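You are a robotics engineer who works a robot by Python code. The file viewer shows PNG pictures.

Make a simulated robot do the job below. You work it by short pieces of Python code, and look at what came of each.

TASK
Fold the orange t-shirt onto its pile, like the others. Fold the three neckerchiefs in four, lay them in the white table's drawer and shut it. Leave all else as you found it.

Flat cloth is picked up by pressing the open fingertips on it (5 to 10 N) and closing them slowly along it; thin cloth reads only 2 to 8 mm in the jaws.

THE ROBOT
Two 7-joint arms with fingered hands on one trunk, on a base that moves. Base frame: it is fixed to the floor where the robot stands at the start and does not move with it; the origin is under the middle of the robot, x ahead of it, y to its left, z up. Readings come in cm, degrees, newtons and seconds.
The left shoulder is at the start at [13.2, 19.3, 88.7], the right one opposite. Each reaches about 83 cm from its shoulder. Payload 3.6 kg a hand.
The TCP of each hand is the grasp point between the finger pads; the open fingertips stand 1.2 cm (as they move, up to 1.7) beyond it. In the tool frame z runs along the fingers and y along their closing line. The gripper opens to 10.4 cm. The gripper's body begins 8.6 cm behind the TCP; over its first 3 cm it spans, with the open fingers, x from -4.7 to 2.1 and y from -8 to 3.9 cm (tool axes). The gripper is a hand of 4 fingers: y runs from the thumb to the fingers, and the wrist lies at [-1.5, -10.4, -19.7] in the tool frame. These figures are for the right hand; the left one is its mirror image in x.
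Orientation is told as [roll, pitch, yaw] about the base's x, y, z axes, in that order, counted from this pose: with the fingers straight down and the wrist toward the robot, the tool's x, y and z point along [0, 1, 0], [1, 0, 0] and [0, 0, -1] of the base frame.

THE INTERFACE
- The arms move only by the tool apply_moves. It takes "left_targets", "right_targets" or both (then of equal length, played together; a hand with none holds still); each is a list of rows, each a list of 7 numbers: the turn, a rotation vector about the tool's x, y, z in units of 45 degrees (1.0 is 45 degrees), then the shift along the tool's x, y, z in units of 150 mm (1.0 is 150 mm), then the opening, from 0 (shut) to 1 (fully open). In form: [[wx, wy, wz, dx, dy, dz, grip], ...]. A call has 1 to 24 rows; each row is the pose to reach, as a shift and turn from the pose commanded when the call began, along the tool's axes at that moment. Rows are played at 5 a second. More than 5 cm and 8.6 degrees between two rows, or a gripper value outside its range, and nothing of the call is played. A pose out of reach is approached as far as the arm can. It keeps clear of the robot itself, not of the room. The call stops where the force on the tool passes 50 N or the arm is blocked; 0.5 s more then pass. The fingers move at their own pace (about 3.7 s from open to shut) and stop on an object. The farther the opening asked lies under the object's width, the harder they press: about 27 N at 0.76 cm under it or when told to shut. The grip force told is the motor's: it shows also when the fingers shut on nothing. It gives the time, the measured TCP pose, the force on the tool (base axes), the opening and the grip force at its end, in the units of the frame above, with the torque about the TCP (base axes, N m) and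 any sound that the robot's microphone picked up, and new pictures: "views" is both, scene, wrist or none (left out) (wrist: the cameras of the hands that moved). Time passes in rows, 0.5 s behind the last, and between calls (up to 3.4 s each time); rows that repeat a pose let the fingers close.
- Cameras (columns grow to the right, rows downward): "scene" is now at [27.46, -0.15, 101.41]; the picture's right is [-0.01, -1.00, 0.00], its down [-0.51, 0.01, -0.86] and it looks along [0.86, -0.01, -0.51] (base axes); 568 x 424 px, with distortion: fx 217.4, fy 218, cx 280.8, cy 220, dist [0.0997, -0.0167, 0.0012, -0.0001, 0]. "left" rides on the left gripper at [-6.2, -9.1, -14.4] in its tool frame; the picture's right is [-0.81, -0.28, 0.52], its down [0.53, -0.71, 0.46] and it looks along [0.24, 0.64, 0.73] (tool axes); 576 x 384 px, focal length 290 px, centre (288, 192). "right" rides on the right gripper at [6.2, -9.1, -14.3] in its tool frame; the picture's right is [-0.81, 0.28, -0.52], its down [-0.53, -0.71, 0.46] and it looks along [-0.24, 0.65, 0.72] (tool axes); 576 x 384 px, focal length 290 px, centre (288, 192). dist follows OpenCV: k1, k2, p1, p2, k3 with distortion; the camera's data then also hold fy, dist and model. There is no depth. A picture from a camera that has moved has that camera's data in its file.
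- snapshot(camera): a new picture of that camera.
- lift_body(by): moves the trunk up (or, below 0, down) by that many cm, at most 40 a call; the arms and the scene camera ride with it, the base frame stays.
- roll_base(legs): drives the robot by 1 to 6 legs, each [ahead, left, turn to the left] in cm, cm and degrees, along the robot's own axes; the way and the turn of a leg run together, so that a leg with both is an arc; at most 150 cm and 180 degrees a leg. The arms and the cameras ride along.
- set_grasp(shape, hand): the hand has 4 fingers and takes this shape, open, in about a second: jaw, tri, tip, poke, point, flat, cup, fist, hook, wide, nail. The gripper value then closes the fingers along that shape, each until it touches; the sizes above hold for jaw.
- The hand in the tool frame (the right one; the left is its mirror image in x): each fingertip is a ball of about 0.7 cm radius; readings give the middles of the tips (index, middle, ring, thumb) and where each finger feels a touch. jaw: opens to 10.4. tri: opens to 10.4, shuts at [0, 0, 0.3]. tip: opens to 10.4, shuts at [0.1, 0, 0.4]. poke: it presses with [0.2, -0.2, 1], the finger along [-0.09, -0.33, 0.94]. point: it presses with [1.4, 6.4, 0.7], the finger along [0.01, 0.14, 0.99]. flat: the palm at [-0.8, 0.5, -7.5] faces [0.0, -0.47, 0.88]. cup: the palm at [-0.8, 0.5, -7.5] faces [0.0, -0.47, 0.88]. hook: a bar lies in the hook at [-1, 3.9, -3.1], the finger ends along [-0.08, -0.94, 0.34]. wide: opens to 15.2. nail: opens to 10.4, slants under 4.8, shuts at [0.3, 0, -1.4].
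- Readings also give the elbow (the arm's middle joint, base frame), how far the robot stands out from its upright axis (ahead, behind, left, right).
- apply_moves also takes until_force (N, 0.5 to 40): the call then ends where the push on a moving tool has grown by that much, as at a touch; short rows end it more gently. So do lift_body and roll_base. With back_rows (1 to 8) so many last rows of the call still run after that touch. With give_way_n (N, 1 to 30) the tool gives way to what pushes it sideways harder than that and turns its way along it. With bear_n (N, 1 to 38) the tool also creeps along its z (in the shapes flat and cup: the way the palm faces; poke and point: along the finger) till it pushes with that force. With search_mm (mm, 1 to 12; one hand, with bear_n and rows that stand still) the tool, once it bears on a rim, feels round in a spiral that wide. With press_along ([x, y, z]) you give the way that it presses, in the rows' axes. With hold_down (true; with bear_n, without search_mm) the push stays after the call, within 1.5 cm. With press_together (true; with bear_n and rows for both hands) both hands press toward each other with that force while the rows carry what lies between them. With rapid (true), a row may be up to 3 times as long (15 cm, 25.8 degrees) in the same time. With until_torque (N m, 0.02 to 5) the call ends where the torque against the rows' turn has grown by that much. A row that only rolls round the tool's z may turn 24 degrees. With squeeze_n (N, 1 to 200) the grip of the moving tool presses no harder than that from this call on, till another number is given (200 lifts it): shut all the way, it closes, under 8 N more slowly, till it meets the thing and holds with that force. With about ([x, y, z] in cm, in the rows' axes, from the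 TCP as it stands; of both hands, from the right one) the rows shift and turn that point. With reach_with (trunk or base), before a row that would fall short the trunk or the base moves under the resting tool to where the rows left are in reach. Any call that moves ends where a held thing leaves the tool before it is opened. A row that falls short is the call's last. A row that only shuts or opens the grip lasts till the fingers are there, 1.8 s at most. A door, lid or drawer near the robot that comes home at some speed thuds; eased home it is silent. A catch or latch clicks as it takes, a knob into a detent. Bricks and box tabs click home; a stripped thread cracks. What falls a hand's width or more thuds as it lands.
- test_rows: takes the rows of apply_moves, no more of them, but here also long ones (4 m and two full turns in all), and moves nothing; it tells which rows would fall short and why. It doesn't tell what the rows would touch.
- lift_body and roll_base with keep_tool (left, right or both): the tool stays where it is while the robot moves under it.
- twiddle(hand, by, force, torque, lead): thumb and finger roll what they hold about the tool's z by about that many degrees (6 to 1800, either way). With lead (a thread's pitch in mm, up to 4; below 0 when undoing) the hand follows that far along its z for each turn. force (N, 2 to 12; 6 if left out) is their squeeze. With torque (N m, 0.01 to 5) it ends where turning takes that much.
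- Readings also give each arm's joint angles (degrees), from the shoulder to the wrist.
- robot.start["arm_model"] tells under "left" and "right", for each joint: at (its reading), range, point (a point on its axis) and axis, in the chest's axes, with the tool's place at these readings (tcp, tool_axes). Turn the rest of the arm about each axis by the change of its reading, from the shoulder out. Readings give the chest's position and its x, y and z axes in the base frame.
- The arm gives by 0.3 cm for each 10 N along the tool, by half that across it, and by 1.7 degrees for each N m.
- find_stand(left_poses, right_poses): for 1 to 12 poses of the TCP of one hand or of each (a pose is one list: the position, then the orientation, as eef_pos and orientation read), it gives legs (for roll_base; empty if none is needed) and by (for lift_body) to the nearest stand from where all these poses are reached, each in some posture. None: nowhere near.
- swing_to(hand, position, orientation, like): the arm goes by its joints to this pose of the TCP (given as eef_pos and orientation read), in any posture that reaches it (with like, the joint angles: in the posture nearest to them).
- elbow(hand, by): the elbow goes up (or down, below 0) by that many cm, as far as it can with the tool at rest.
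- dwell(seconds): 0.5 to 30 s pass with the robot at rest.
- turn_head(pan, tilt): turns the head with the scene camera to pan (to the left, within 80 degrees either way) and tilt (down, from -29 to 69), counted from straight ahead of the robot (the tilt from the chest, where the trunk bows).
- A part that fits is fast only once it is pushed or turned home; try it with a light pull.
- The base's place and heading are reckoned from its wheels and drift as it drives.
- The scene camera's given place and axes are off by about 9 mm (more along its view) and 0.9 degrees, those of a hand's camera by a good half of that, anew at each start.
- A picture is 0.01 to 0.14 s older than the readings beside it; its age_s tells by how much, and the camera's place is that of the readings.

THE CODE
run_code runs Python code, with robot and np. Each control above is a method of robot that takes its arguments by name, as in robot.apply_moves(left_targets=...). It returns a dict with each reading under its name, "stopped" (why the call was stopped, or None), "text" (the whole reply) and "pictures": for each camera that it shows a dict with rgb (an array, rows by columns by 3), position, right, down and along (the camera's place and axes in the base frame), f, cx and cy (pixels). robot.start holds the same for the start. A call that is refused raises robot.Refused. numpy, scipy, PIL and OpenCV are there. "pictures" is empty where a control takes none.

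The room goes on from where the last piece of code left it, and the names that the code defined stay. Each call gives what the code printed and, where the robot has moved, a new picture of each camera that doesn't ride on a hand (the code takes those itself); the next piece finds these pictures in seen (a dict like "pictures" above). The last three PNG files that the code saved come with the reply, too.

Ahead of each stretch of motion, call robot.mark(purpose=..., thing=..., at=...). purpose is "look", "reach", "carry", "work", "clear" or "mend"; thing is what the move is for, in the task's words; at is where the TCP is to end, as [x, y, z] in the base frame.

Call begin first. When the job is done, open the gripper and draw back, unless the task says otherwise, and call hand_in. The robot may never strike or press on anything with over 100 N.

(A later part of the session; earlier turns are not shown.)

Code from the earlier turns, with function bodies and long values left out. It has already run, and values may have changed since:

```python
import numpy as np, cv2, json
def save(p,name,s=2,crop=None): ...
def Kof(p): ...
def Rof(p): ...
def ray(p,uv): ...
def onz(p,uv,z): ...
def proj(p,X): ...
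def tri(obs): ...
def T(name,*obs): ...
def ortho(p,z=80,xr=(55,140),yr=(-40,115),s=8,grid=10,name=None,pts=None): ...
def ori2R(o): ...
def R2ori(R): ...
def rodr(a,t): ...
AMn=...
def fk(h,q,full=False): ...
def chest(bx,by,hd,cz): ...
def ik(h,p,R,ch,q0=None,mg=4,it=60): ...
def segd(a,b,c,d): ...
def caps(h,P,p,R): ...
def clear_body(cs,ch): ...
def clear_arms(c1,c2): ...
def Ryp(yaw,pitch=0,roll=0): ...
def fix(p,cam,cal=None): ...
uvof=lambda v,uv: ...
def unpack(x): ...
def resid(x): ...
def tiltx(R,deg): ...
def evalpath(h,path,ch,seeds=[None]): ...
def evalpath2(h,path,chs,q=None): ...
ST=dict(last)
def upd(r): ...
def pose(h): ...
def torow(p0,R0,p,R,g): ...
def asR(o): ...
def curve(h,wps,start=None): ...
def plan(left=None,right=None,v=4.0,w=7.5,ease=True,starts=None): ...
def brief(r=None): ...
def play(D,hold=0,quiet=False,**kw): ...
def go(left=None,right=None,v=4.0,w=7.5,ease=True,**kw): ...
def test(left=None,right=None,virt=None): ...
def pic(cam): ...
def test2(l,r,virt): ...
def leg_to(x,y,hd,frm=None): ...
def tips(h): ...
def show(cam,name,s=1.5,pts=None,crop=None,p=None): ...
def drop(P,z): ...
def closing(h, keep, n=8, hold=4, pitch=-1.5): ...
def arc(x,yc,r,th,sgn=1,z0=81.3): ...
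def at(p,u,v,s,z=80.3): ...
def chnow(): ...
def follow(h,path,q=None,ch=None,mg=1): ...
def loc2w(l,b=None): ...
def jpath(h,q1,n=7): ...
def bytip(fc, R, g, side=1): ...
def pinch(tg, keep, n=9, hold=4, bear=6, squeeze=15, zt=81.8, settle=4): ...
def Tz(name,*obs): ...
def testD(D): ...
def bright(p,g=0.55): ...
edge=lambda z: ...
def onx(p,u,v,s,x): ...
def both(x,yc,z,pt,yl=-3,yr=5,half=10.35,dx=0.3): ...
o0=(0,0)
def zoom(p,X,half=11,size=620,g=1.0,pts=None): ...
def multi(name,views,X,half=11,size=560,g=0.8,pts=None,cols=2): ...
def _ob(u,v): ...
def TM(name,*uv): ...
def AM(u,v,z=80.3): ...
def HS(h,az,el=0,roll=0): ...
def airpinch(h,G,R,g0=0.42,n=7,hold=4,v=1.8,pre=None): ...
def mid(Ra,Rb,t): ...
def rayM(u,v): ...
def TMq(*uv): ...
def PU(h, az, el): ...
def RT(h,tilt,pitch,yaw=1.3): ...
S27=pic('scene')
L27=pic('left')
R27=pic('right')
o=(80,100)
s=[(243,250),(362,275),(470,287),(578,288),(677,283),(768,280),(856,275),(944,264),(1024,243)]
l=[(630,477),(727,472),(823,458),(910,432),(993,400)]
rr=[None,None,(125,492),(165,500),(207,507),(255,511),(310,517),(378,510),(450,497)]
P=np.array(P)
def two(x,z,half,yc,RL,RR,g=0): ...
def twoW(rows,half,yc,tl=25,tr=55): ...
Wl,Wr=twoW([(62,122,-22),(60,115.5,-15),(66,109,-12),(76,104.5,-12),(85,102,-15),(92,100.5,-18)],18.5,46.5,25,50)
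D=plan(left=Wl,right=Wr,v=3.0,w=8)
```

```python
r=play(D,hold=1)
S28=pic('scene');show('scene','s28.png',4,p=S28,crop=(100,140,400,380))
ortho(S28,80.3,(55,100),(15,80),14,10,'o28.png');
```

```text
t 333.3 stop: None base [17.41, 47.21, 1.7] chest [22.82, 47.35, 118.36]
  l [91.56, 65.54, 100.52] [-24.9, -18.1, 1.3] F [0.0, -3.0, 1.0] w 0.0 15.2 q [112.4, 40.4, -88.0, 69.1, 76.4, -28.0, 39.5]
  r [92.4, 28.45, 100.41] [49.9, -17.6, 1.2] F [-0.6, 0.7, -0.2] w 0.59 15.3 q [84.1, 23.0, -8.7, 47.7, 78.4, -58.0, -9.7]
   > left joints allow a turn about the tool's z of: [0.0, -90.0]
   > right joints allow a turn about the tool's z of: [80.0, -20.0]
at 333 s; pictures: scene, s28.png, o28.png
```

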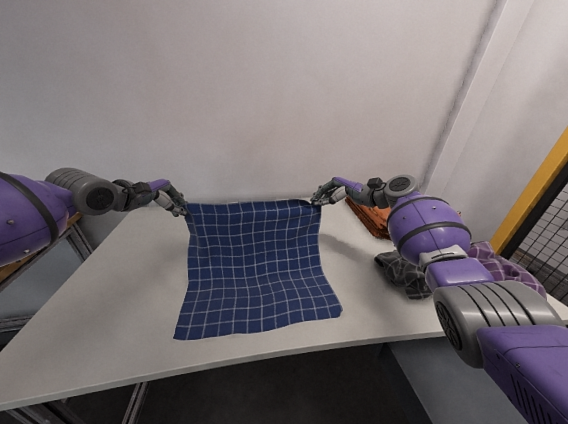

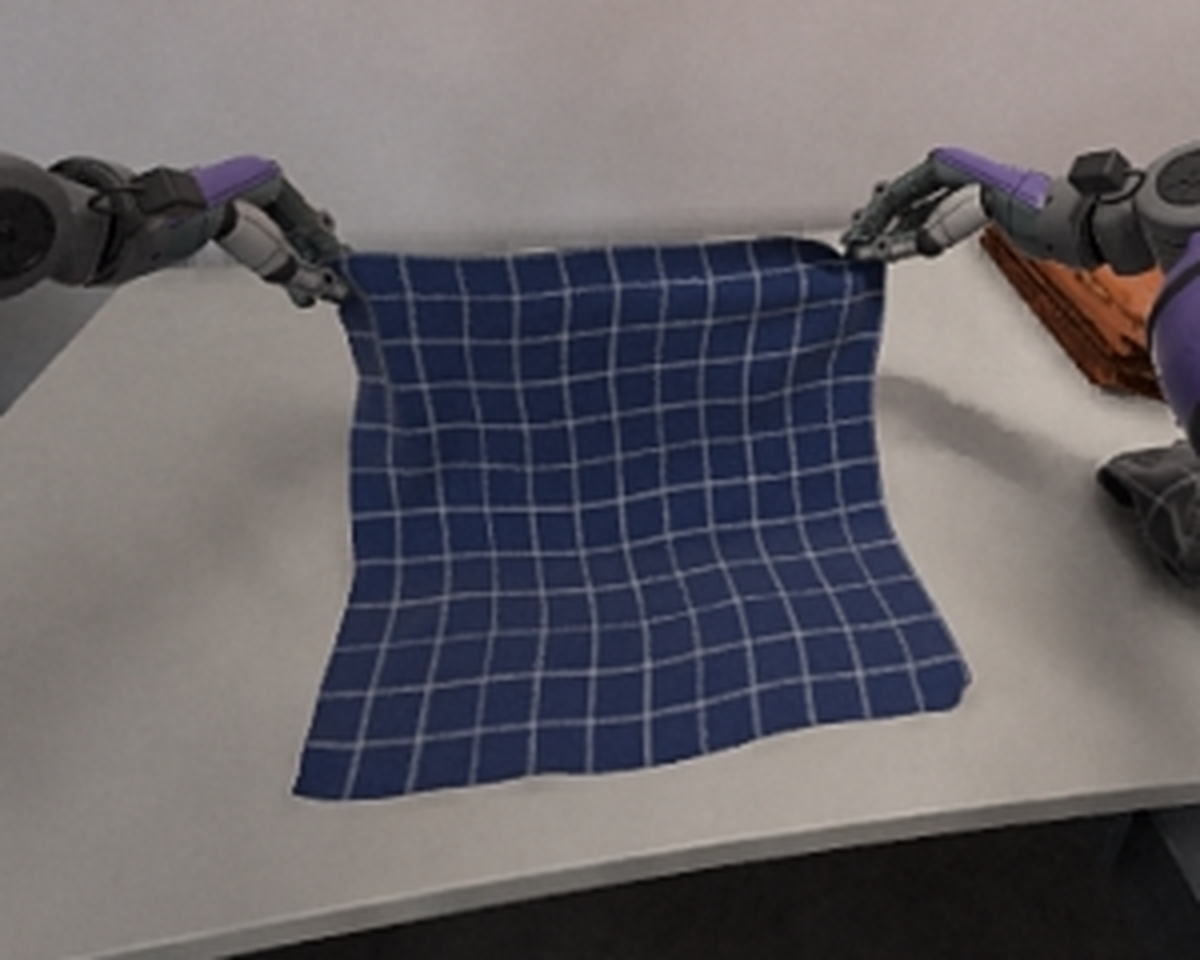

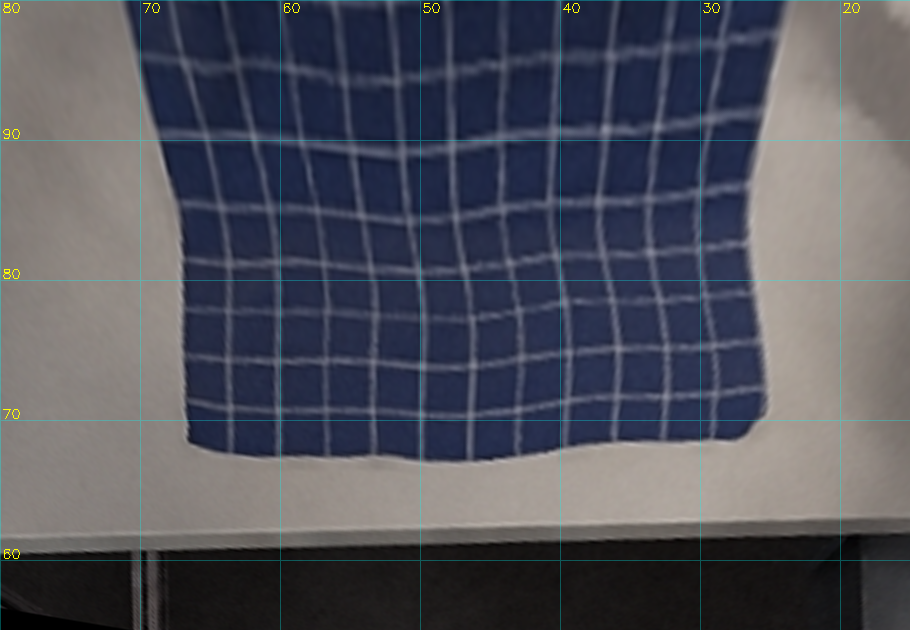

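```python
rows=[(87,98.3,-25),(80,95.5,-32),(74.5,90.5,-38),(71.3,85.5,-42),(70.4,83.2,-42)]
Wl,Wr=twoW(rows,18.5,46.1,22,42)
follow('left',Wl);follow('right',Wr)
q,e,P=ik('right',Wr[-1][0],Wr[-1][1],chnow(),np.array(ST['right_joint angles']));print(P.round(0))
D=plan(left=Wl,right=Wr,v=2.6,w=8);print(len(D['left']))
if testD(D):
    r=play(D,hold=1)
    S29=pic('scene');L29=pic('left');R29=pic('right')
    show('left','l29.png',1.8,p=L29);show('right','r29.png',1.8,p=R29)
    ortho(S29,80.6,(55,100),(15,80),14,10,'o29.png')
```

```text
l [86.58 64.99 98.3 ] [104.  50. -84.  90.  39. -29.  70.] e0.0 elb [ 45.  89. 113.]
l [79.58 64.83 95.5 ] [ 86.  59. -73. 109.   8. -32.  89.] e0.0 elb [ 40.  92. 108.]
l [74.08 64.7  90.5 ] [ 64.  61. -63. 116. -23. -33. 106.] e0.0 elb [ 35.  93. 104.]
l [70.88 64.63 85.5 ] [ 48.  58. -57. 114. -48. -32. 119.] e0.0 elb [ 31.  92. 101.]
l [69.98 64.61 83.2 ] [ 44.  57. -56. 111. -55. -32. 124.] e0.0 elb [30. 92. 99.]
r [87.42 27.99 98.3 ] [ 66.  28.  -8.  76.  73. -51.  -2.] e0.0 elb [45. 14. 98.]
r [80.42 27.83 95.5 ] [ 47.  31.  -1.  94.  77. -44.  -6.] e0.0 elb [37. 13. 93.]
r [74.92 27.7  90.5 ] [ 31.  28.   5. 100.  88. -37. -25.] e0.0 elb [30. 13. 90.]
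r [71.72 27.63 85.5 ] [ 24.  21.   9.  97. 101. -39. -48.] e0.0 elb [26. 16. 88.]
r [70.82 27.61 83.2 ] [ 23.  19.  11.  94. 104. -41. -54.] e0.0 elb [26. 17. 88.]
[[ 25.  35. 117.]
 [ 25.  28. 117.]
 [ 24.  25. 109.]
 [ 26.  18.  88.]
 [ 35.  16.  85.]
 [ 54.  13.  86.]
 [ 59.  16.  86.]]
13
['every row is in reach']
t 340.6 stop: None base [17.41, 47.21, 1.7] chest [22.81, 47.36, 118.43]
  l [69.88, 64.67, 83.24] [-21.8, -41.7, 1.2] F [-0.6, -3.0, 1.9] w 0.0 14.8 q [44.1, 56.8, -56.2, 111.3, -54.7, -31.7, 123.4]
  r [71.0, 27.53, 83.1] [41.7, -42.4, 1.5] F [0.1, 0.7, -0.4] w 0.57 14.5 q [23.4, 17.3, 12.2, 93.1, 102.3, -43.0, -54.8]
   > left joints allow a turn about the tool's z of: [20.0, -160.0]
   > right joints allow a turn about the tool's z of: [20.0, -140.0]
at 341 s; pictures: scene, l29.png, r29.png, o29.png
```

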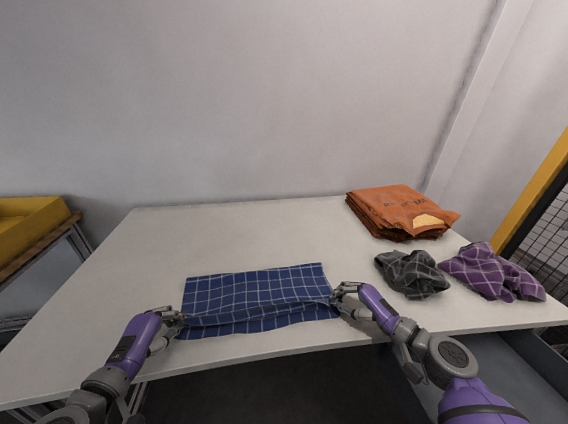

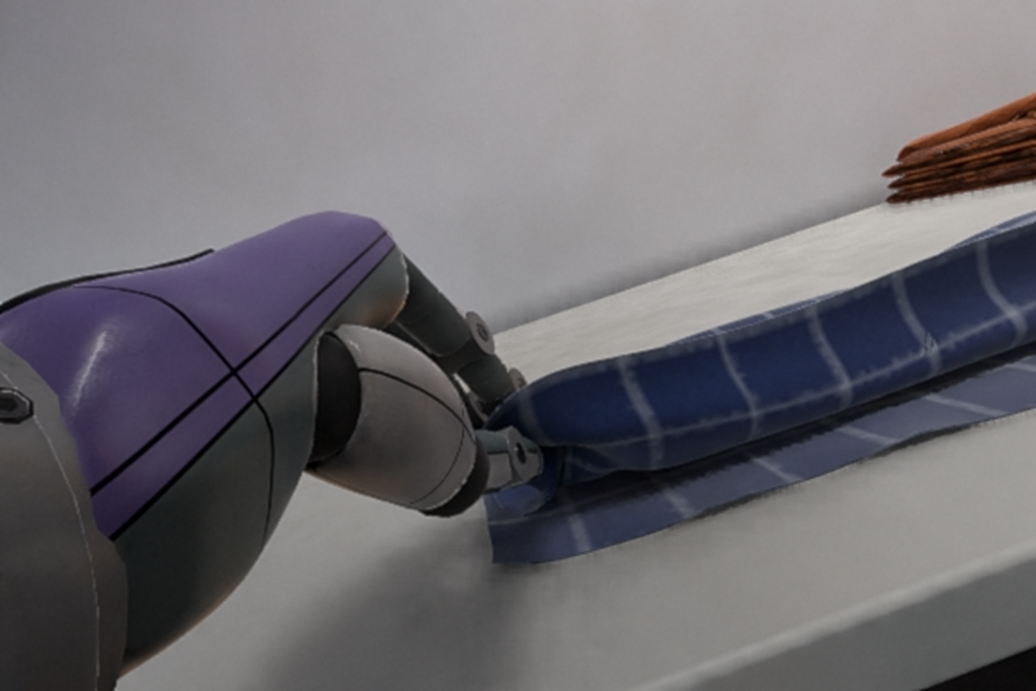

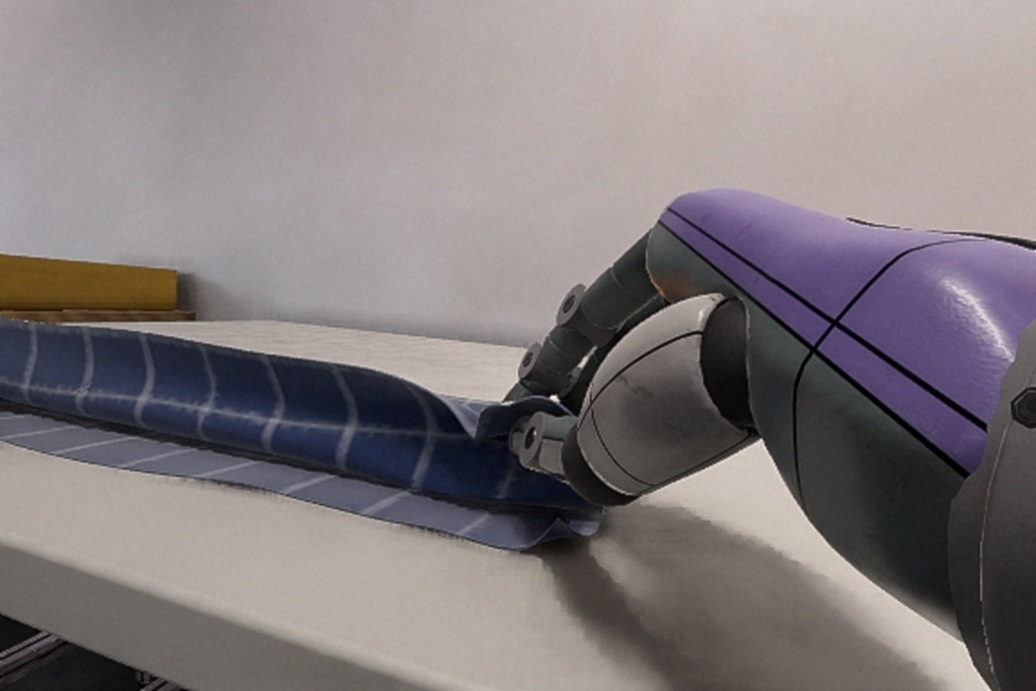

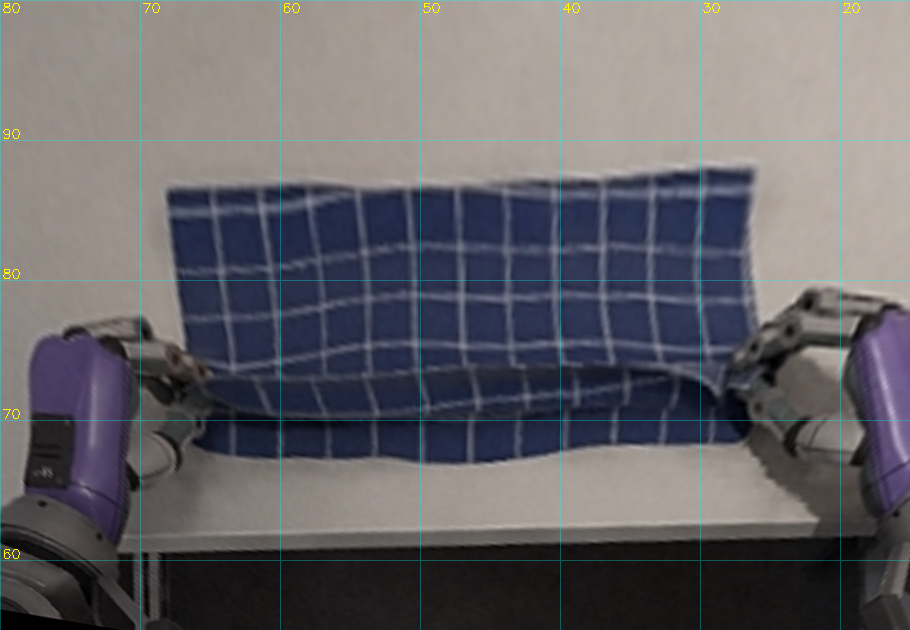

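```python
wl,wr=two(67.8,82.6,18.6,46.0,RT('left',15,-50),RT('right',38,-45))
wr=(np.array(wr[0])+[-0.5,0,0.1],wr[1],0)
q,e,P=ik('right',wr[0],wr[1],chnow(),np.array(ST['right_joint angles']));print(P.round(0)[3:])
r=go([wl],[wr],v=1.0,w=4,hold=1)
S29=pic('scene');L29=pic('left');R29=pic('right')
show('left','l29.png',1.8,p=L29);show('right','r29.png',1.8,p=R29)
ortho(S29,80.6,(55,100),(15,80),14,10,'o29.png');
```

```text
[[22. 20. 88.]
 [31. 17. 85.]
 [50. 14. 86.]
 [55. 16. 86.]]
t 342.0 stop: None base [17.41, 47.21, 1.7] chest [22.79, 47.36, 118.44]
  l [67.38, 64.6, 82.61] [-15.1, -50.4, 1.4] F [-1.0, -3.2, 1.8] w 0.0 15.0 q [36.1, 53.4, -55.5, 112.2, -70.5, -43.0, 124.2]
  r [67.7, 27.3, 82.74] [38.1, -44.8, 1.3] F [0.8, 0.5, 0.3] w 0.57 15.1 q [16.1, 14.3, 15.2, 99.9, 102.4, -41.5, -59.6]
   > left joints allow a turn about the tool's z of: [120.0, -170.0]
   > right joints allow a turn about the tool's z of: [20.0, -160.0]
at 342 s; pictures: scene, l29.png, r29.png, o29.png
```

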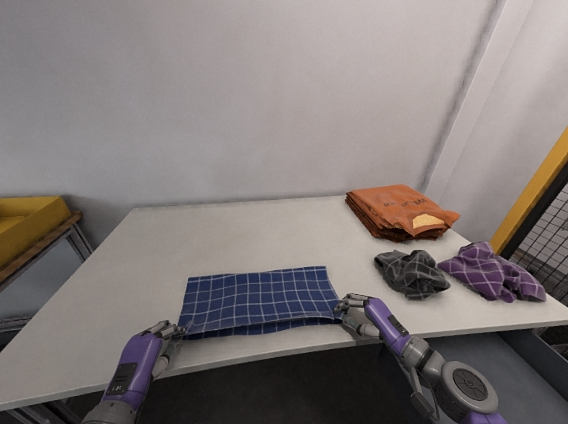

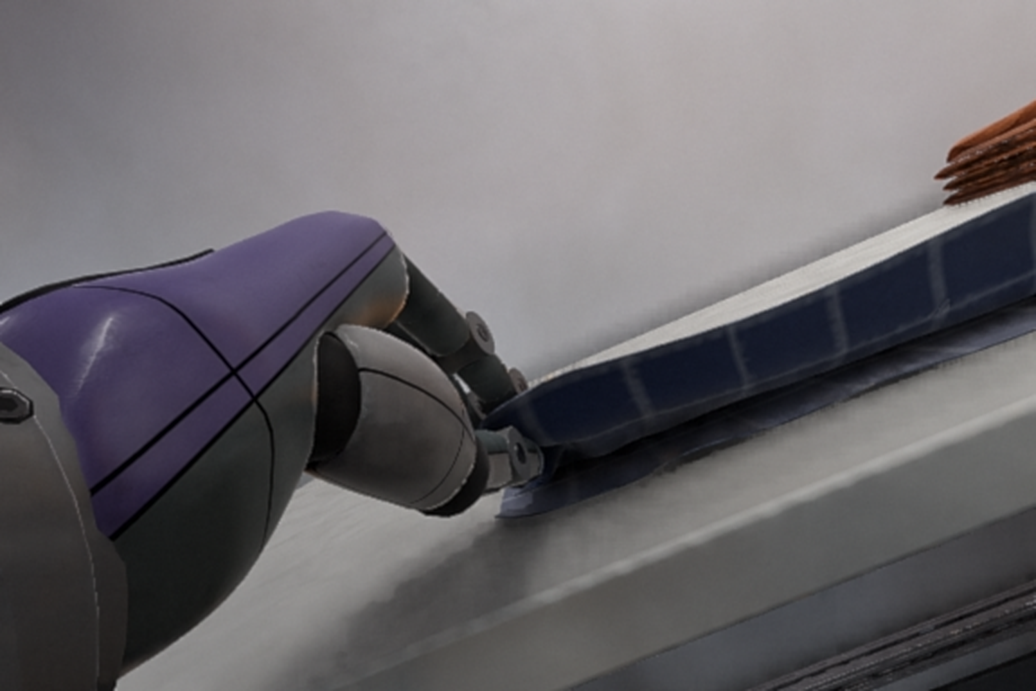

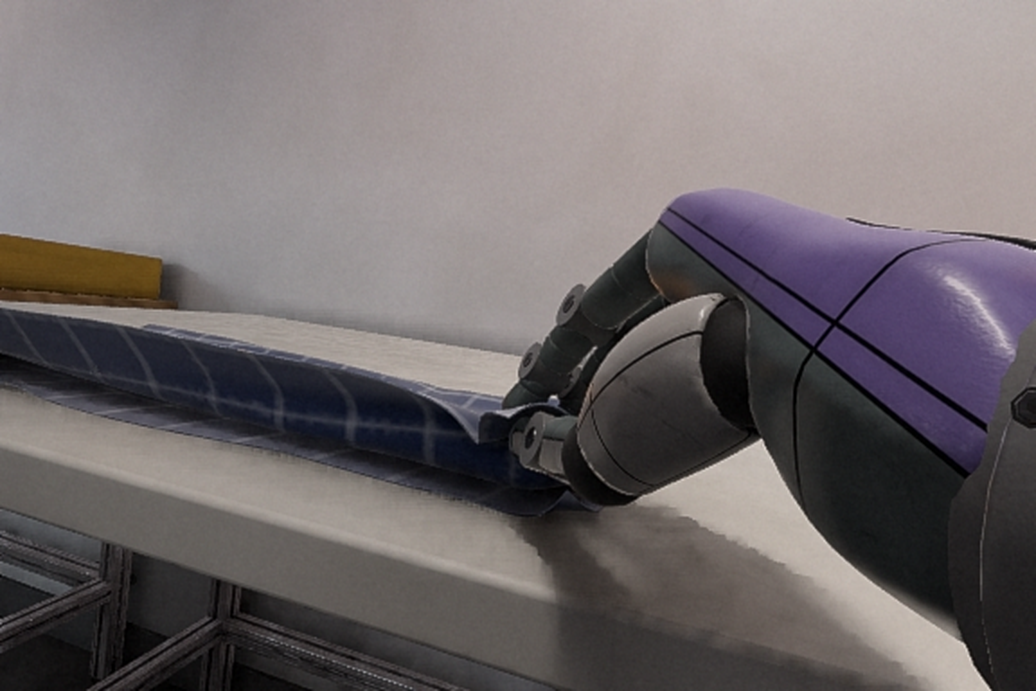

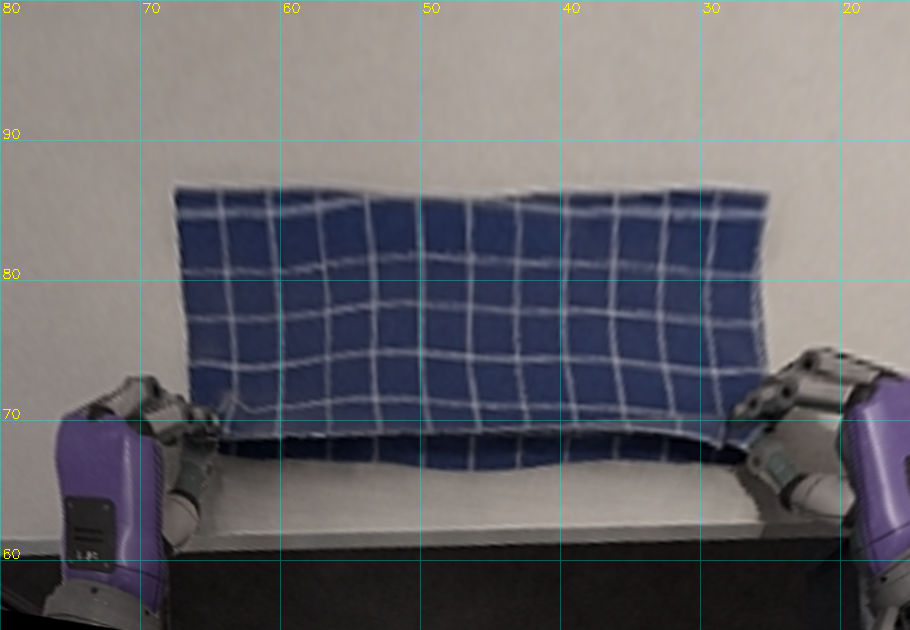

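```python
robot.mark(purpose='clear',thing='blue neckerchief',at=[63,46,92])
pl,Rl=pose('left');pr,Rr=pose('right')
D={'left':[(pl,Rl,0.12),(pl,Rl,0.25),(pl,Rl,0.28)],'right':[(pr,Rr,0.12),(pr,Rr,0.25),(pr,Rr,0.28)]}
D2=plan(left=[(pl+[-2.6,2.2,0.8],Rl,0.3),([64,68,91],Ryp(-20,-25),0.33)],right=[(pr+[-2.2,-2.8,1.0],Rr,0.3),([66,25,92],RT('right',20,-22,20),0.33)],v=2.5)
for h in D: D[h]+=[(a,b,0.3) for a,b,_ in D2[h]]
if testD(D): play(D)
S30=pic('scene');L30=pic('left');R30=pic('right')
ortho(S30,80.6,(55,100),(15,80),14,10,'o30.png');show('left','l30.png',1.8,p=L30);show('right','r30.png',1.8,p=R30)
```

```text
['every row is in reach']
t 345.8 stop: None base [17.4, 47.21, 1.7] chest [22.79, 47.36, 118.43]
  l [64.06, 68.02, 91.02] [-0.1, -24.8, -20.0] F [-0.6, -0.8, 0.8] w 3.14 0.1 q [62.8, 78.3, -61.3, 134.7, 8.4, -36.7, 68.5]
  r [65.97, 24.98, 92.05] [20.1, -22.1, 19.9] F [0.8, 0.3, 0.2] w 3.0 0.0 q [21.9, 46.1, 9.5, 120.1, 73.4, -53.0, -2.6]
   > left joints allow a turn about the tool's z of: [20.0, -80.0]
   > right joints allow a turn about the tool's z of: [150.0, -180.0]
at 346 s; pictures: scene, o30.png, l30.png, r30.png
```

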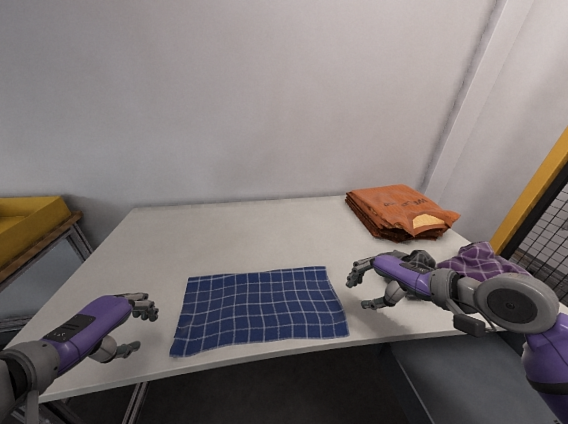

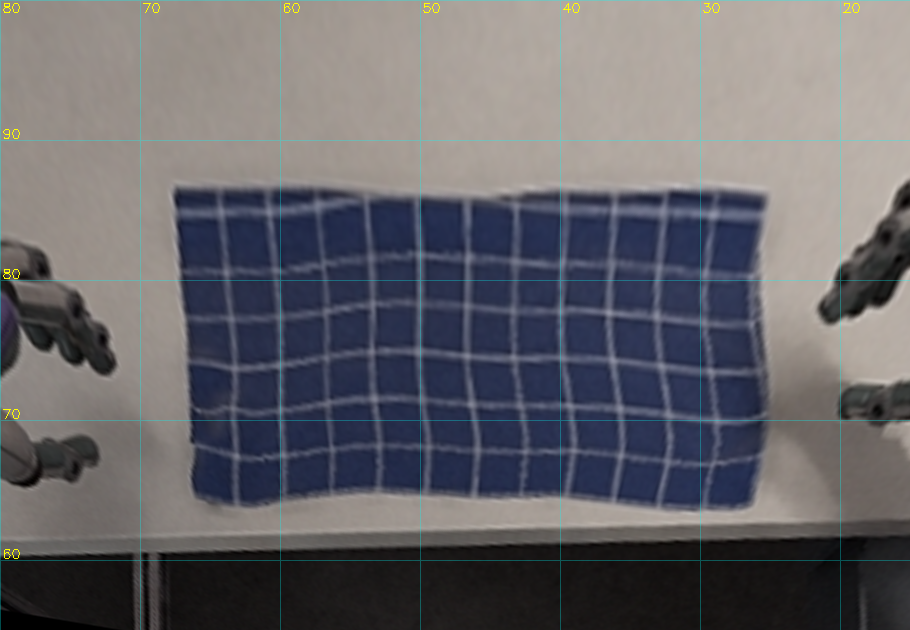

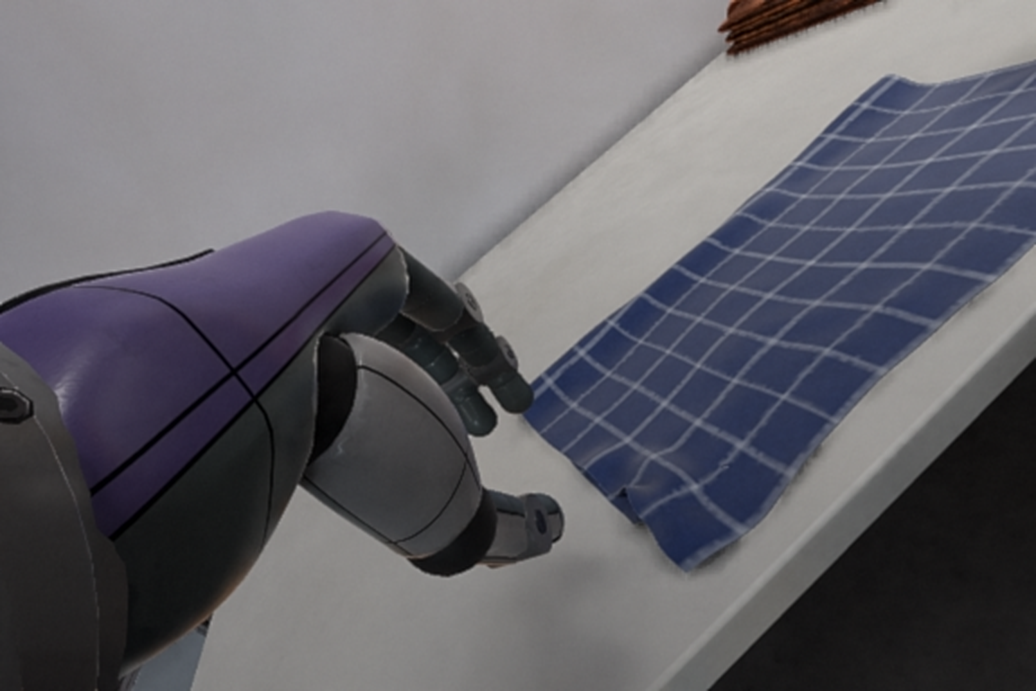

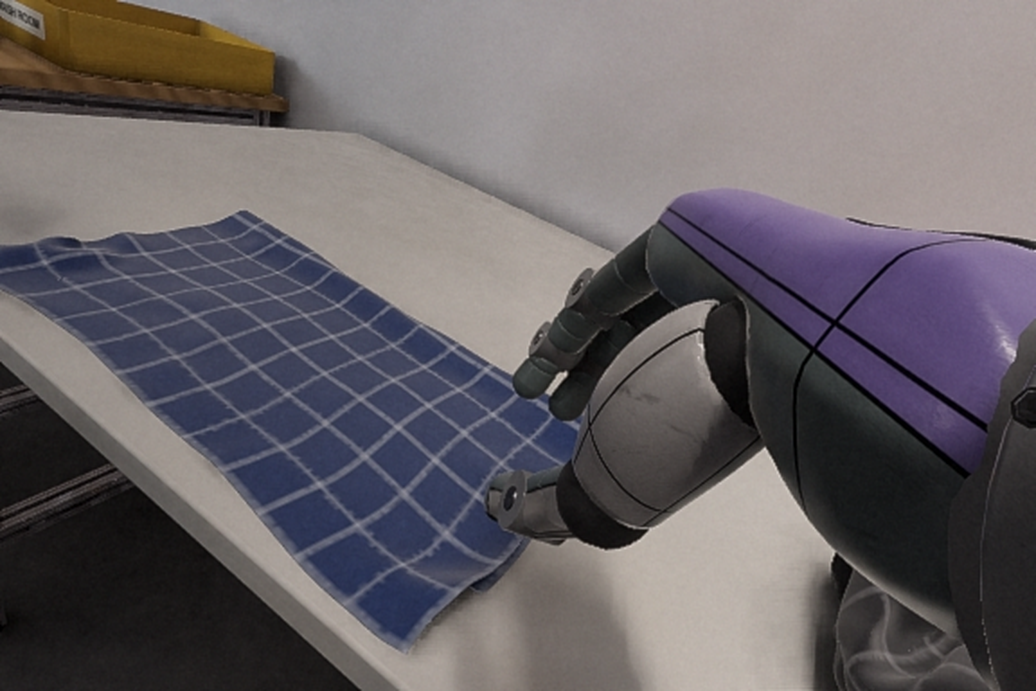

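```python
ql=follow('left',[([66,57,92],Ryp(-55,-12)),([69,46.1,88],Ryp(-88.7,0)),([69,46.1,81.5],Ryp(-88.7,0)),([69,46.1,110],Ryp(-88.7,0))])
qr=follow('right',[([76,34,93],Ryp(55,-12)),([82,46.4,88],Ryp(91.3,0)),([82,46.4,81.5],Ryp(91.3,0)),([82,46.4,110],Ryp(91.3,0))])
def pairD(x,yc,z,half,pt=0):
    k=0.0227;Ry=rodr([0,1,0],np.radians(pt))
    return ([x-half*k,yc+half+(x-50)*k,z],Ry@Ryp(-178.7,0)),([x+half*k,yc-half+(x-50)*k,z],Ry@Ryp(1.3,0))
for b in [(17.4,47.2,-50),(15,42,-50),(20,44,-60)]:
  for cz in (118.4,):
    print(b,cz);ch=chest(*b,cz)
    W=[pairD(56,-4,z,6.5) for z in (105,90)]+[pairD(48,-4,77,6.5),pairD(41,-4,69,6.5)]
    q,e,_=ik('left',np.array(W[0][0][0]),Ryp(-150,0),ch,ql)
    follow('left',[w[0] for w in W],q=q,ch=ch);follow('right',[w[1] for w in W],q=qr,ch=ch)
```

```text
l [66 57 92] [ 95.  58. -79. 118.  73. -39.   3.] e0.0 elb [ 41.  92. 111.]
l [69.  46.1 88. ] [101.  27. -84.  85.  98. -57. -40.] e0.0 elb [ 52.  79. 110.]
l [69.  46.1 81.5] [ 95.  25. -86.  79.  97. -53. -46.] e0.0 elb [ 51.  78. 107.]
l [ 69.   46.1 110. ] [122.  25. -75.  83. 111. -76. -31.] e0.0 elb [ 53.  78. 121.]
r [76 34 93] [ 68.  38. -28.  94.  73. -70. -26.] e0.0 elb [ 44.  11. 100.]
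r [82.  46.4 88. ] [100.   2. -44.  23.  79. -81. -79.] e0.0 elb [ 55.  30. 110.]
r [82.  46.4 81.5] [ 98.  -2. -44.  11.  79. -73. -89.] e0.7 elb [ 55.  32. 109.]
r [ 82.   46.4 110. ] [125.  -2. -42.  11.  81. -96. -72.] e0.1 elb [ 55.  32. 124.]
(17.4, 47.2, -50) 118.4
l [ 55.85   2.64 105.  ] [ 124.   -5.  -76.   11.  114. -109. -103.] e0.5 elb [ 52.  27. 121.]
l [55.85  2.64 90.  ] [ 109.   -5.  -79.   11.  111.  -97. -112.] e0.5 elb [ 52.  27. 114.]
l [47.85  2.45 77.  ] [  96.  -11.  -82.   11.  109.  -83. -113.] e0.4 elb [ 48.  27. 107.]
l [40.85  2.3  69.  ] [  87.  -15.  -84.   14.  106.  -71. -111.] e1.3 elb [ 45.  28. 103.]
r [ 56.15 -10.36 105.  ] [124.  -2. -47.   3.  75. -78. -49.] e2.0 elb [ 29.   8. 123.]
r [ 56.15 -10.36  90.  ] [109.  -2. -46.   3.  76. -65. -57.] e2.1 elb [ 29.   7. 115.]
r [ 48.15 -10.55  77.  ] [ 96.   5. -41.   3.  80. -60. -72.] e3.2 elb [ 26.   6. 108.]
r [ 41.15 -10.7   69.  ] [ 86.  11. -36.   3.  84. -57. -85.] e3.0 elb [ 22.   6. 103.]
(15, 42, -50) 118.4
l [ 55.85   2.64 105.  ] [ 119.   14.  -74.   44.  117. -106.  -90.] e0.0 elb [ 58.  29. 119.]
l [55.85  2.64 90.  ] [ 106.   15.  -78.   44.  112.  -94. -100.] e0.0 elb [ 58.  29. 112.]
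l [47.85  2.45 77.  ] [ 93.  10. -82.  47. 107. -79. -99.] e0.0 elb [ 55.  29. 105.]
l [40.85  2.3  69.  ] [  85.    1.  -85.   40.  104.  -71. -101.] e0.0 elb [ 50.  27. 101.]
r [ 56.15 -10.36 105.  ] [125.  -7. -48.   3.  74. -78. -44.] e3.3 elb [ 29.   5. 123.]
r [ 56.15 -10.36  90.  ] [110.  -7. -47.   3.  74. -65. -51.] e3.4 elb [ 29.   4. 115.]
r [ 48.15 -10.55  77.  ] [ 96.   0. -43.   3.  78. -60. -67.] e4.9 elb [ 25.   3. 108.]
r [ 41.15 -10.7   69.  ] [ 86.   6. -38.   3.  83. -57. -81.] e5.0 elb [ 21.   2. 103.]
(20, 44, -60) 118.4
l [ 55.85   2.64 105.  ] [117.  30. -73.  66. 119. -98. -76.] e0.0 elb [ 66.  29. 118.]
l [55.85  2.64 90.  ] [103.  30. -77.  66. 113. -86. -86.] e0.0 elb [ 66.  30. 111.]
l [47.85  2.45 77.  ] [ 91.  23. -82.  65. 106. -71. -87.] e0.0 elb [ 62.  29. 104.]
l [40.85  2.3  69.  ] [ 83.  13. -85.  56. 102. -63. -89.] e0.0 elb [ 57.  27. 100.]
r [ 56.15 -10.36 105.  ] [125. -13. -47.   3.  75. -78. -48.] e2.4 elb [ 29.   7. 123.]
r [ 56.15 -10.36  90.  ] [109. -12. -47.   3.  75. -65. -56.] e2.5 elb [ 29.   7. 115.]
r [ 48.15 -10.55  77.  ] [ 96.  -5. -44.   3.  78. -60. -71.] e3.7 elb [ 26.   5. 108.]
r [ 41.15 -10.7   69.  ] [ 87.   1. -39.   3.  82. -57. -85.] e3.6 elb [ 22.   5. 103.]
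at 346 s; pictures: none, as the robot has not moved
```

```python
def pairY(xc,y,z,half,pt=0,tl=10):
    k=0.0227
    return ([xc+half,y+half*k,z],RT('left',tl,pt,-88.7)),([xc-half,y-half*k,z],RT('right',tl,pt,-88.7))
ql0=np.array([70,60,-50,125,30,-60,50.]);qr0=np.array([40,40,0,120,50,-70,0.])
for b in [(28,66,-45),(32,72,-55),(34,80,-60)]:
    print(b);ch=chest(*b,118.4)
    W=[pairY(76,46.2,z,8) for z in (81.5,108)]
    follow('left',[w[0] for w in W],q=ql0,ch=ch);follow('right',[w[1] for w in W],q=qr0,ch=ch)
for b in [(36,48,-80),(32,46,-70),(38,52,-85)]:
    print(b);ch=chest(*b,118.4)
    W=[pairY(47.5,y,z,8) for y,z in ((-14,102),(-14,88),(-3,76),(6,69))]
    follow('left',[w[0] for w in W],q=ql0,ch=ch);follow('right',[w[1] for w in W],q=qr0,ch=ch)
```

```text
(28, 66, -45)
l [84.   46.38 81.5 ] [ 77.  58. -62.  84.  98. -51. -30.] e0.0 elb [ 75.  82. 106.]
l [ 84.    46.38 108.  ] [105.  61. -54.  90. 102. -81. -12.] e0.0 elb [ 77.  81. 115.]
r [68.   46.02 81.5 ] [  45.  -22.  -54.   87.  -39. -109.   89.] e0.0 elb [36. 50. 91.]
r [ 68.    46.02 108.  ] [  56.  -22.  -53.  118.  -41. -114.   69.] e10.7 elb [40. 47. 94.]
(32, 72, -55)
l [84.   46.38 81.5 ] [ 72.  67. -61.  94.  92. -43. -16.] e0.0 elb [ 81.  84. 108.]
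l [ 84.    46.38 108.  ] [ 99.  69. -48. 100.  99. -79.  -1.] e0.0 elb [ 83.  83. 115.]
r [68.   46.02 81.5 ] [  39.  -22.  -52.   92.  -42. -101.   77.] e0.0 elb [36. 57. 90.]
r [ 68.    46.02 108.  ] [  58.  -22.  -52.  118.  -35. -114.   63.] e9.5 elb [41. 50. 94.]
(34, 80, -60)
l [84.   46.38 81.5 ] [ 74.  61. -61.  90.  85. -44.  -7.] e0.0 elb [ 84.  85. 107.]
l [ 84.    46.38 108.  ] [102.  63. -51.  96.  93. -78.   5.] e0.0 elb [ 85.  83. 115.]
r [68.   46.02 81.5 ] [ 42. -20. -45.  92. -37. -95.  69.] e0.0 elb [37. 63. 90.]
r [ 68.    46.02 108.  ] [  66.  -22.  -43.  111.  -27. -114.   58.] e7.3 elb [42. 54. 97.]
(36, 48, -80)
l [ 55.5  -13.82 102.  ] [ 98.  29. -52.  86.  54. -80.  39.] e0.0 elb [ 74.  20. 110.]
l [ 55.5  -13.82  88.  ] [ 85.  29. -56.  83.  45. -65.  39.] e0.0 elb [ 73.  22. 103.]
l [55.5  -2.82 76.  ] [ 64.  40. -59. 100.  30. -55.  51.] e0.0 elb [77. 31. 98.]
l [55.5   6.18 69.  ] [ 49.  45. -61. 107.  15. -48.  61.] e0.0 elb [78. 38. 96.]
r [ 39.5  -14.18 102.  ] [  82.   10.  -27.   96.   19. -104.   42.] e0.0 elb [ 19.  11. 102.]
r [ 39.5  -14.18  88.  ] [ 67.  13. -31.  93.  14. -86.  43.] e0.0 elb [17. 16. 95.]
r [39.5  -3.18 76.  ] [ 44.  16. -37. 105.   1. -77.  52.] e0.0 elb [13. 26. 89.]
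r [39.5   5.82 69.  ] [ 29.  18. -42. 109. -11. -69.  60.] e0.0 elb [11. 33. 87.]
(32, 46, -70)
l [ 55.5  -13.82 102.  ] [101.  20. -54.  79.  56. -78.  32.] e0.0 elb [ 71.  21. 110.]
l [ 55.5  -13.82  88.  ] [ 88.  21. -59.  76.  49. -63.  31.] e0.0 elb [ 70.  24. 104.]
l [55.5  -2.82 76.  ] [ 68.  34. -62.  95.  35. -54.  41.] e0.0 elb [73. 33. 97.]
l [55.5   6.18 69.  ] [ 53.  41. -63. 103.  23. -45.  48.] e0.0 elb [74. 41. 95.]
r [ 39.5  -14.18 102.  ] [  78.   16.  -23.  106.   17. -111.   47.] e0.0 elb [ 18.   7. 100.]
r [ 39.5  -14.18  88.  ] [ 61.  18. -26. 103.  11. -91.  49.] e0.0 elb [15. 12. 94.]
r [39.5  -3.18 76.  ] [ 38.  19. -33. 112.  -3. -81.  59.] e0.0 elb [11. 22. 88.]
r [39.5   5.82 69.  ] [ 24.  19. -40. 113. -17. -73.  68.] e0.0 elb [ 9. 30. 87.]
(38, 52, -85)
l [ 55.5  -13.82 102.  ] [100.  29. -52.  79.  53. -79.  38.] e0.0 elb [ 73.  20. 110.]
l [ 55.5  -13.82  88.  ] [ 86.  29. -55.  76.  45. -63.  38.] e0.0 elb [ 73.  23. 104.]
l [55.5  -2.82 76.  ] [ 66.  39. -58.  95.  31. -55.  52.] e0.0 elb [77. 31. 98.]
l [55.5   6.18 69.  ] [ 51.  44. -59. 103.  15. -49.  63.] e0.0 elb [79. 38. 96.]
r [ 39.5  -14.18 102.  ] [ 88.   6. -28.  81.  20. -95.  37.] e0.0 elb [ 20.  15. 104.]
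r [ 39.5  -14.18  88.  ] [ 74.   7. -32.  77.  16. -78.  37.] e0.0 elb [19. 19. 98.]
r [39.5  -3.18 76.  ] [ 51.  12. -37.  95.   6. -72.  46.] e0.0 elb [16. 29. 90.]
r [39.5   5.82 69.  ] [ 36.  15. -41. 101.  -5. -65.  53.] e0.0 elb [14. 36. 87.]
at 346 s; pictures: none, as the robot has not moved
```

```python
def margin(h,path,ch,q):
    m=[];E=0
    for p,R in path:
        q,e,P=ik(h,np.array(p),R,ch,q,mg=2);rg=AMn[h]['rg'];m.append(np.minimum(q-rg[:,0],rg[:,1]-q).min());E=max(E,e)
    return min(m),E,q
res=[]
for bx in (14,20,26,32):
  for by in (62,70,78,86):
    for hd in (-35,-45,-55,-65):
        ch=chest(bx,by,hd,118.4)
        W=[pairY(76,46.2,81.5,8),pairY(76,46.2,104,8,pt=-12)]
        a=margin('left',[w[0] for w in W],ch,ql0);b=margin('right',[w[1] for w in W],ch,qr0)
        if max(a[1],b[1])<0.3: res.append((round(min(a[0],b[0]),1),bx,by,hd,a[2].round(),b[2].round()))
for x in sorted(res,key=lambda x:-x[0])[:18]: print(x)
```

```text
(np.float64(2.0), 20, 70, -45, array([101.,  54., -53.,  68., 107., -71., -34.]), array([ 128.,  -21.,  -94.,   71.,   58., -113.,  130.]))
(np.float64(2.0), 26, 86, -65, array([ 94.,  66., -50.,  79., 100., -61., -17.]), array([ 108.,  -21.,  -73.,   70.,   22., -108.,   97.]))
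(np.float64(2.0), 32, 86, -35, array([106.,  18., -59.,  62.,  89., -63., -16.]), array([  63.,  -21.,  -17.,  117.,  -59., -113.,   35.]))
at 346 s; pictures: none, as the robot has not moved
```

```python
def pairO(xf,xn,y,z,pt=0,lean=0):
    # left far, right near; pt>0: fingers toward -y ; lean>0: wrists toward the robot
    Rx=rodr([1,0,0],np.radians(-pt))@rodr([0,1,0],np.radians(-lean));k=0.0227*(xf-xn)/2
    return ([xf,y+k,z],Rx@Ryp(-88.7,0)),([xn,y-k,z],Rx@Ryp(91.3,0))
qlo=np.array([95,25,-84,70,98,-55,-40.]);qro=np.array([95,25,-50,70,90,-75,-60.])
def evalO(W,b,cz):
    ch=chest(*b,cz);a=margin('left',[w[0] for w in W],ch,qlo);c=margin('right',[w[1] for w in W],ch,qro)
    return round(min(a[0],c[0]),1),round(max(a[1],c[1]),1),a[2].round().tolist(),c[2].round().tolist()
print('table')
for b in [(17.4,47.2,1.7),(22,46,0),(22,44,-10),(25,44,0)]:
    for cz in (118.4,110):
        for lean in (0,8):
            print(b,cz,lean,evalO([pairO(82,69,46.2,z,lean=lean) for z in (81.5,105)],b,cz))
print('drawer');res=[]
for bx in (-6,0,6,12,18):
  for by in (5,15,25,35,42):
    if np.hypot(max(0,28-bx),max(0,by-15))<25: continue
    for hd in (0,-15,-30,-45):
      for cz in (118.4,108):
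        r_=evalO([pairO(55,42,y,z) for y,z in((-13,98),(-13,88),(-3,76),(6,69))],(bx,by,hd),cz)
        if r_[1]<0.3 and r_[0]>5: res.append((r_[0],bx,by,hd,cz,r_[2],r_[3]))
for x in sorted(res,key=lambda x:(-x[2],-x[0]))[:16]: print(x)
```

```text
table
(17.4, 47.2, 1.7) 118.4 0 (np.float64(3.3), np.float64(1.5), [123.0, -6.0, -73.0, 11.0, 110.0, -87.0, -72.0], [101.0, 27.0, -51.0, 89.0, 94.0, -89.0, -32.0])
(17.4, 47.2, 1.7) 118.4 8 (np.float64(25.0), np.float64(0.0), [119.0, 9.0, -74.0, 44.0, 107.0, -75.0, -60.0], [100.0, 30.0, -50.0, 97.0, 89.0, -86.0, -31.0])
(17.4, 47.2, 1.7) 110 0 (np.float64(9.1), np.float64(0.6), [137.0, -6.0, -71.0, 11.0, 111.0, -92.0, -67.0], [116.0, 24.0, -47.0, 86.0, 98.0, -97.0, -27.0])
(17.4, 47.2, 1.7) 110 8 (np.float64(21.8), np.float64(0.0), [133.0, 6.0, -71.0, 39.0, 107.0, -83.0, -57.0], [115.0, 27.0, -47.0, 94.0, 94.0, -93.0, -27.0])
(22, 46, 0) 118.4 0 (np.float64(26.7), np.float64(0.0), [118.0, 18.0, -75.0, 58.0, 110.0, -79.0, -49.0], [99.0, 27.0, -51.0, 100.0, 93.0, -88.0, -23.0])
(22, 46, 0) 118.4 8 (np.float64(29.5), np.float64(0.0), [118.0, 23.0, -75.0, 70.0, 105.0, -72.0, -46.0], [98.0, 29.0, -51.0, 107.0, 87.0, -86.0, -23.0])
(22, 46, 0) 110 0 (np.float64(19.6), np.float64(0.0), [131.0, 16.0, -71.0, 54.0, 112.0, -87.0, -46.0], [114.0, 24.0, -47.0, 96.0, 99.0, -95.0, -18.0])
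(22, 46, 0) 110 8 (np.float64(22.1), np.float64(0.0), [131.0, 21.0, -71.0, 66.0, 108.0, -80.0, -43.0], [114.0, 25.0, -46.0, 103.0, 94.0, -93.0, -18.0])
(22, 44, -10) 118.4 0 (np.float64(26.9), np.float64(0.0), [117.0, 38.0, -74.0, 73.0, 110.0, -78.0, -44.0], [103.0, 10.0, -55.0, 88.0, 91.0, -88.0, -28.0])
(22, 44, -10) 118.4 8 (np.float64(29.9), np.float64(0.0), [116.0, 43.0, -74.0, 83.0, 105.0, -71.0, -43.0], [102.0, 12.0, -55.0, 96.0, 85.0, -85.0, -27.0])
(22, 44, -10) 110 0 (np.float64(20.6), np.float64(0.0), [130.0, 36.0, -70.0, 70.0, 112.0, -86.0, -40.0], [117.0, 7.0, -50.0, 85.0, 96.0, -94.0, -23.0])
(22, 44, -10) 110 8 (np.float64(23.3), np.float64(0.0), [130.0, 40.0, -70.0, 79.0, 108.0, -80.0, -39.0], [116.0, 9.0, -50.0, 92.0, 91.0, -92.0, -23.0])
(25, 44, 0) 118.4 0 (np.float64(27.4), np.float64(0.0), [117.0, 26.0, -75.0, 72.0, 110.0, -77.0, -44.0], [98.0, 26.0, -51.0, 106.0, 91.0, -88.0, -17.0])
(25, 44, 0) 118.4 8 (np.float64(29.2), np.float64(0.0), [117.0, 30.0, -75.0, 81.0, 105.0, -70.0, -42.0], [98.0, 27.0, -51.0, 113.0, 85.0, -86.0, -16.0])
(25, 44, 0) 110 0 (np.float64(20.6), np.float64(0.0), [130.0, 24.0, -71.0, 68.0, 113.0, -85.0, -40.0], [114.0, 22.0, -47.0, 102.0, 98.0, -94.0, -11.0])
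(25, 44, 0) 110 8 (np.float64(22.2), np.float64(0.0), [130.0, 28.0, -71.0, 78.0, 108.0, -79.0, -38.0], [114.0, 23.0, -46.0, 109.0, 93.0, -93.0, -11.0])
drawer
(np.float64(9.2), 0, 25, -30, 118.4, [83.0, 32.0, -84.0, 64.0, 94.0, -34.0, -42.0], [75.0, 8.0, -66.0, 54.0, 85.0, -73.0, -89.0])
(np.float64(19.2), 0, 15, -15, 118.4, [83.0, 25.0, -82.0, 59.0, 98.0, -41.0, -57.0], [67.0, 20.0, -64.0, 76.0, 78.0, -65.0, -68.0])
(np.float64(16.3), 0, 15, -30, 118.4, [79.0, 48.0, -84.0, 76.0, 100.0, -32.0, -49.0], [73.0, 0.0, -71.0, 58.0, 80.0, -68.0, -78.0])
(np.float64(9.7), 0, 15, -15, 108, [99.0, 36.0, -84.0, 82.0, 92.0, -46.0, -36.0], [78.0, 26.0, -61.0, 96.0, 78.0, -73.0, -52.0])
(np.float64(8.4), 0, 15, -30, 108, [95.0, 59.0, -84.0, 96.0, 92.0, -39.0, -31.0], [84.0, 7.0, -69.0, 81.0, 80.0, -76.0, -59.0])
(np.float64(7.8), -6, 15, -15, 108, [99.0, 28.0, -78.0, 62.0, 99.0, -53.0, -52.0], [84.0, 18.0, -61.0, 79.0, 82.0, -74.0, -60.0])
(np.float64(7.7), 0, 15, -45, 108, [90.0, 81.0, -86.0, 105.0, 98.0, -28.0, -33.0], [88.0, -13.0, -75.0, 62.0, 83.0, -77.0, -70.0])
(np.float64(7.6), -6, 15, -30, 108, [94.0, 53.0, -77.0, 79.0, 101.0, -46.0, -46.0], [90.0, -4.0, -68.0, 59.0, 83.0, -76.0, -70.0])
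(np.float64(25.1), 0, 5, -15, 118.4, [80.0, 39.0, -80.0, 67.0, 105.0, -43.0, -65.0], [68.0, 8.0, -70.0, 72.0, 72.0, -61.0, -58.0])
(np.float64(21.2), -6, 5, -15, 118.4, [82.0, 27.0, -73.0, 41.0, 109.0, -53.0, -81.0], [74.0, -2.0, -67.0, 50.0, 78.0, -61.0, -71.0])
(np.float64(19.7), 0, 5, 0, 108, [98.0, 26.0, -81.0, 73.0, 98.0, -55.0, -53.0], [74.0, 31.0, -60.0, 106.0, 69.0, -67.0, -34.0])
(np.float64(19.0), 0, 5, 0, 118.4, [84.0, 14.0, -80.0, 46.0, 103.0, -52.0, -75.0], [62.0, 26.0, -63.0, 87.0, 69.0, -57.0, -49.0])
(np.float64(16.4), 0, 5, -15, 108, [95.0, 50.0, -81.0, 89.0, 98.0, -48.0, -47.0], [80.0, 13.0, -68.0, 92.0, 71.0, -70.0, -41.0])
(np.float64(15.1), 0, 5, -30, 108, [90.0, 73.0, -82.0, 100.0, 105.0, -38.0, -49.0], [84.0, -5.0, -75.0, 77.0, 75.0, -71.0, -51.0])
(np.float64(14.5), -6, 5, -15, 108, [96.0, 42.0, -76.0, 70.0, 104.0, -55.0, -59.0], [86.0, 6.0, -66.0, 75.0, 76.0, -70.0, -51.0])
(np.float64(11.9), 0, 5, -30, 118.4, [73.0, 60.0, -81.0, 80.0, 113.0, -32.0, -66.0], [72.0, -11.0, -76.0, 53.0, 76.0, -63.0, -70.0])
at 346 s; pictures: none, as the robot has not moved
```

```python
robot.mark(purpose='reach',thing='blue neckerchief (middle of the folded strip)',at=[82,46.3,81.5])
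(plT,RlT),(prT,RrT)=pairO(82.0,69.2,46.15,84.5,lean=4)
Wl=[([73,58,92],Ryp(-58,-12),0.35),(np.array(plT)+[-1,1.5,3.5],RlT,0.4),(plT,RlT,0.4)]
Wr=[([67.5,35,92],Ryp(58,-10),0.35),(np.array(prT)+[0,-1.5,3.5],RrT,0.4),(prT,RrT,0.4)]
follow('left',Wl+[(np.array(plT)-[0,0,3],RlT)]);follow('right',Wr)
D=plan(left=Wl,right=Wr,v=3.5,w=8)
if testD(D):
    play(D)
    S31=pic('scene');L31=pic('left');R31=pic('right')
    ortho(S31,80.6,(55,100),(15,80),14,10,'o31.png');show('left','l31.png',1.8,p=L31);show('right','r31.png',1.8,p=R31)
```

```text
l [73 58 92] [101.  51. -83.  98.  94. -39. -19.] e0.0 elb [ 45.  90. 112.]
l [81.  47.8 88. ] [105.  10. -81.  41. 109. -65. -69.] e0.0 elb [ 55.  70. 111.]
l [82.  46.3 84.5] [103.  -1. -79.  21. 111. -66. -81.] e0.0 elb [ 54.  64. 110.]
l [82.  46.3 81.5] [101.  -6. -78.  11. 112. -65. -88.] e0.4 elb [ 54.  62. 109.]
r [67.5 35.  92. ] [ 57.  44. -24. 114.  71. -71. -18.] e0.0 elb [39.  8. 99.]
r [69.2 44.5 88. ] [ 75.  27. -44.  92.  75. -82. -46.] e0.0 elb [ 48.  17. 100.]
r [69.2 46.  84.5] [ 73.  24. -46.  89.  72. -78. -48.] e0.0 elb [48. 18. 98.]
['every row is in reach']
t 348.8 stop: None base [17.41, 47.21, 1.7] chest [22.8, 47.37, 118.4]
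  l [81.92, 46.27, 84.42] [4.0, -0.1, -88.8] F [-0.2, -0.2, 0.4] w 4.05 0.1 q [101.9, -1.8, -74.1, 20.1, 105.5, -66.9, -80.8]
  r [69.21, 46.06, 84.44] [-4.1, 0.0, 91.2] F [0.3, 0.5, 0.1] w 4.05 0.1 q [71.5, 23.3, -43.4, 88.8, 70.7, -79.4, -48.9]
   > left joints allow a turn about the tool's z of: [0.0, -40.0]
   > right joints allow a turn about the tool's z of: [140.0, -100.0]
at 349 s; pictures: scene, o31.png, l31.png, r31.png
```

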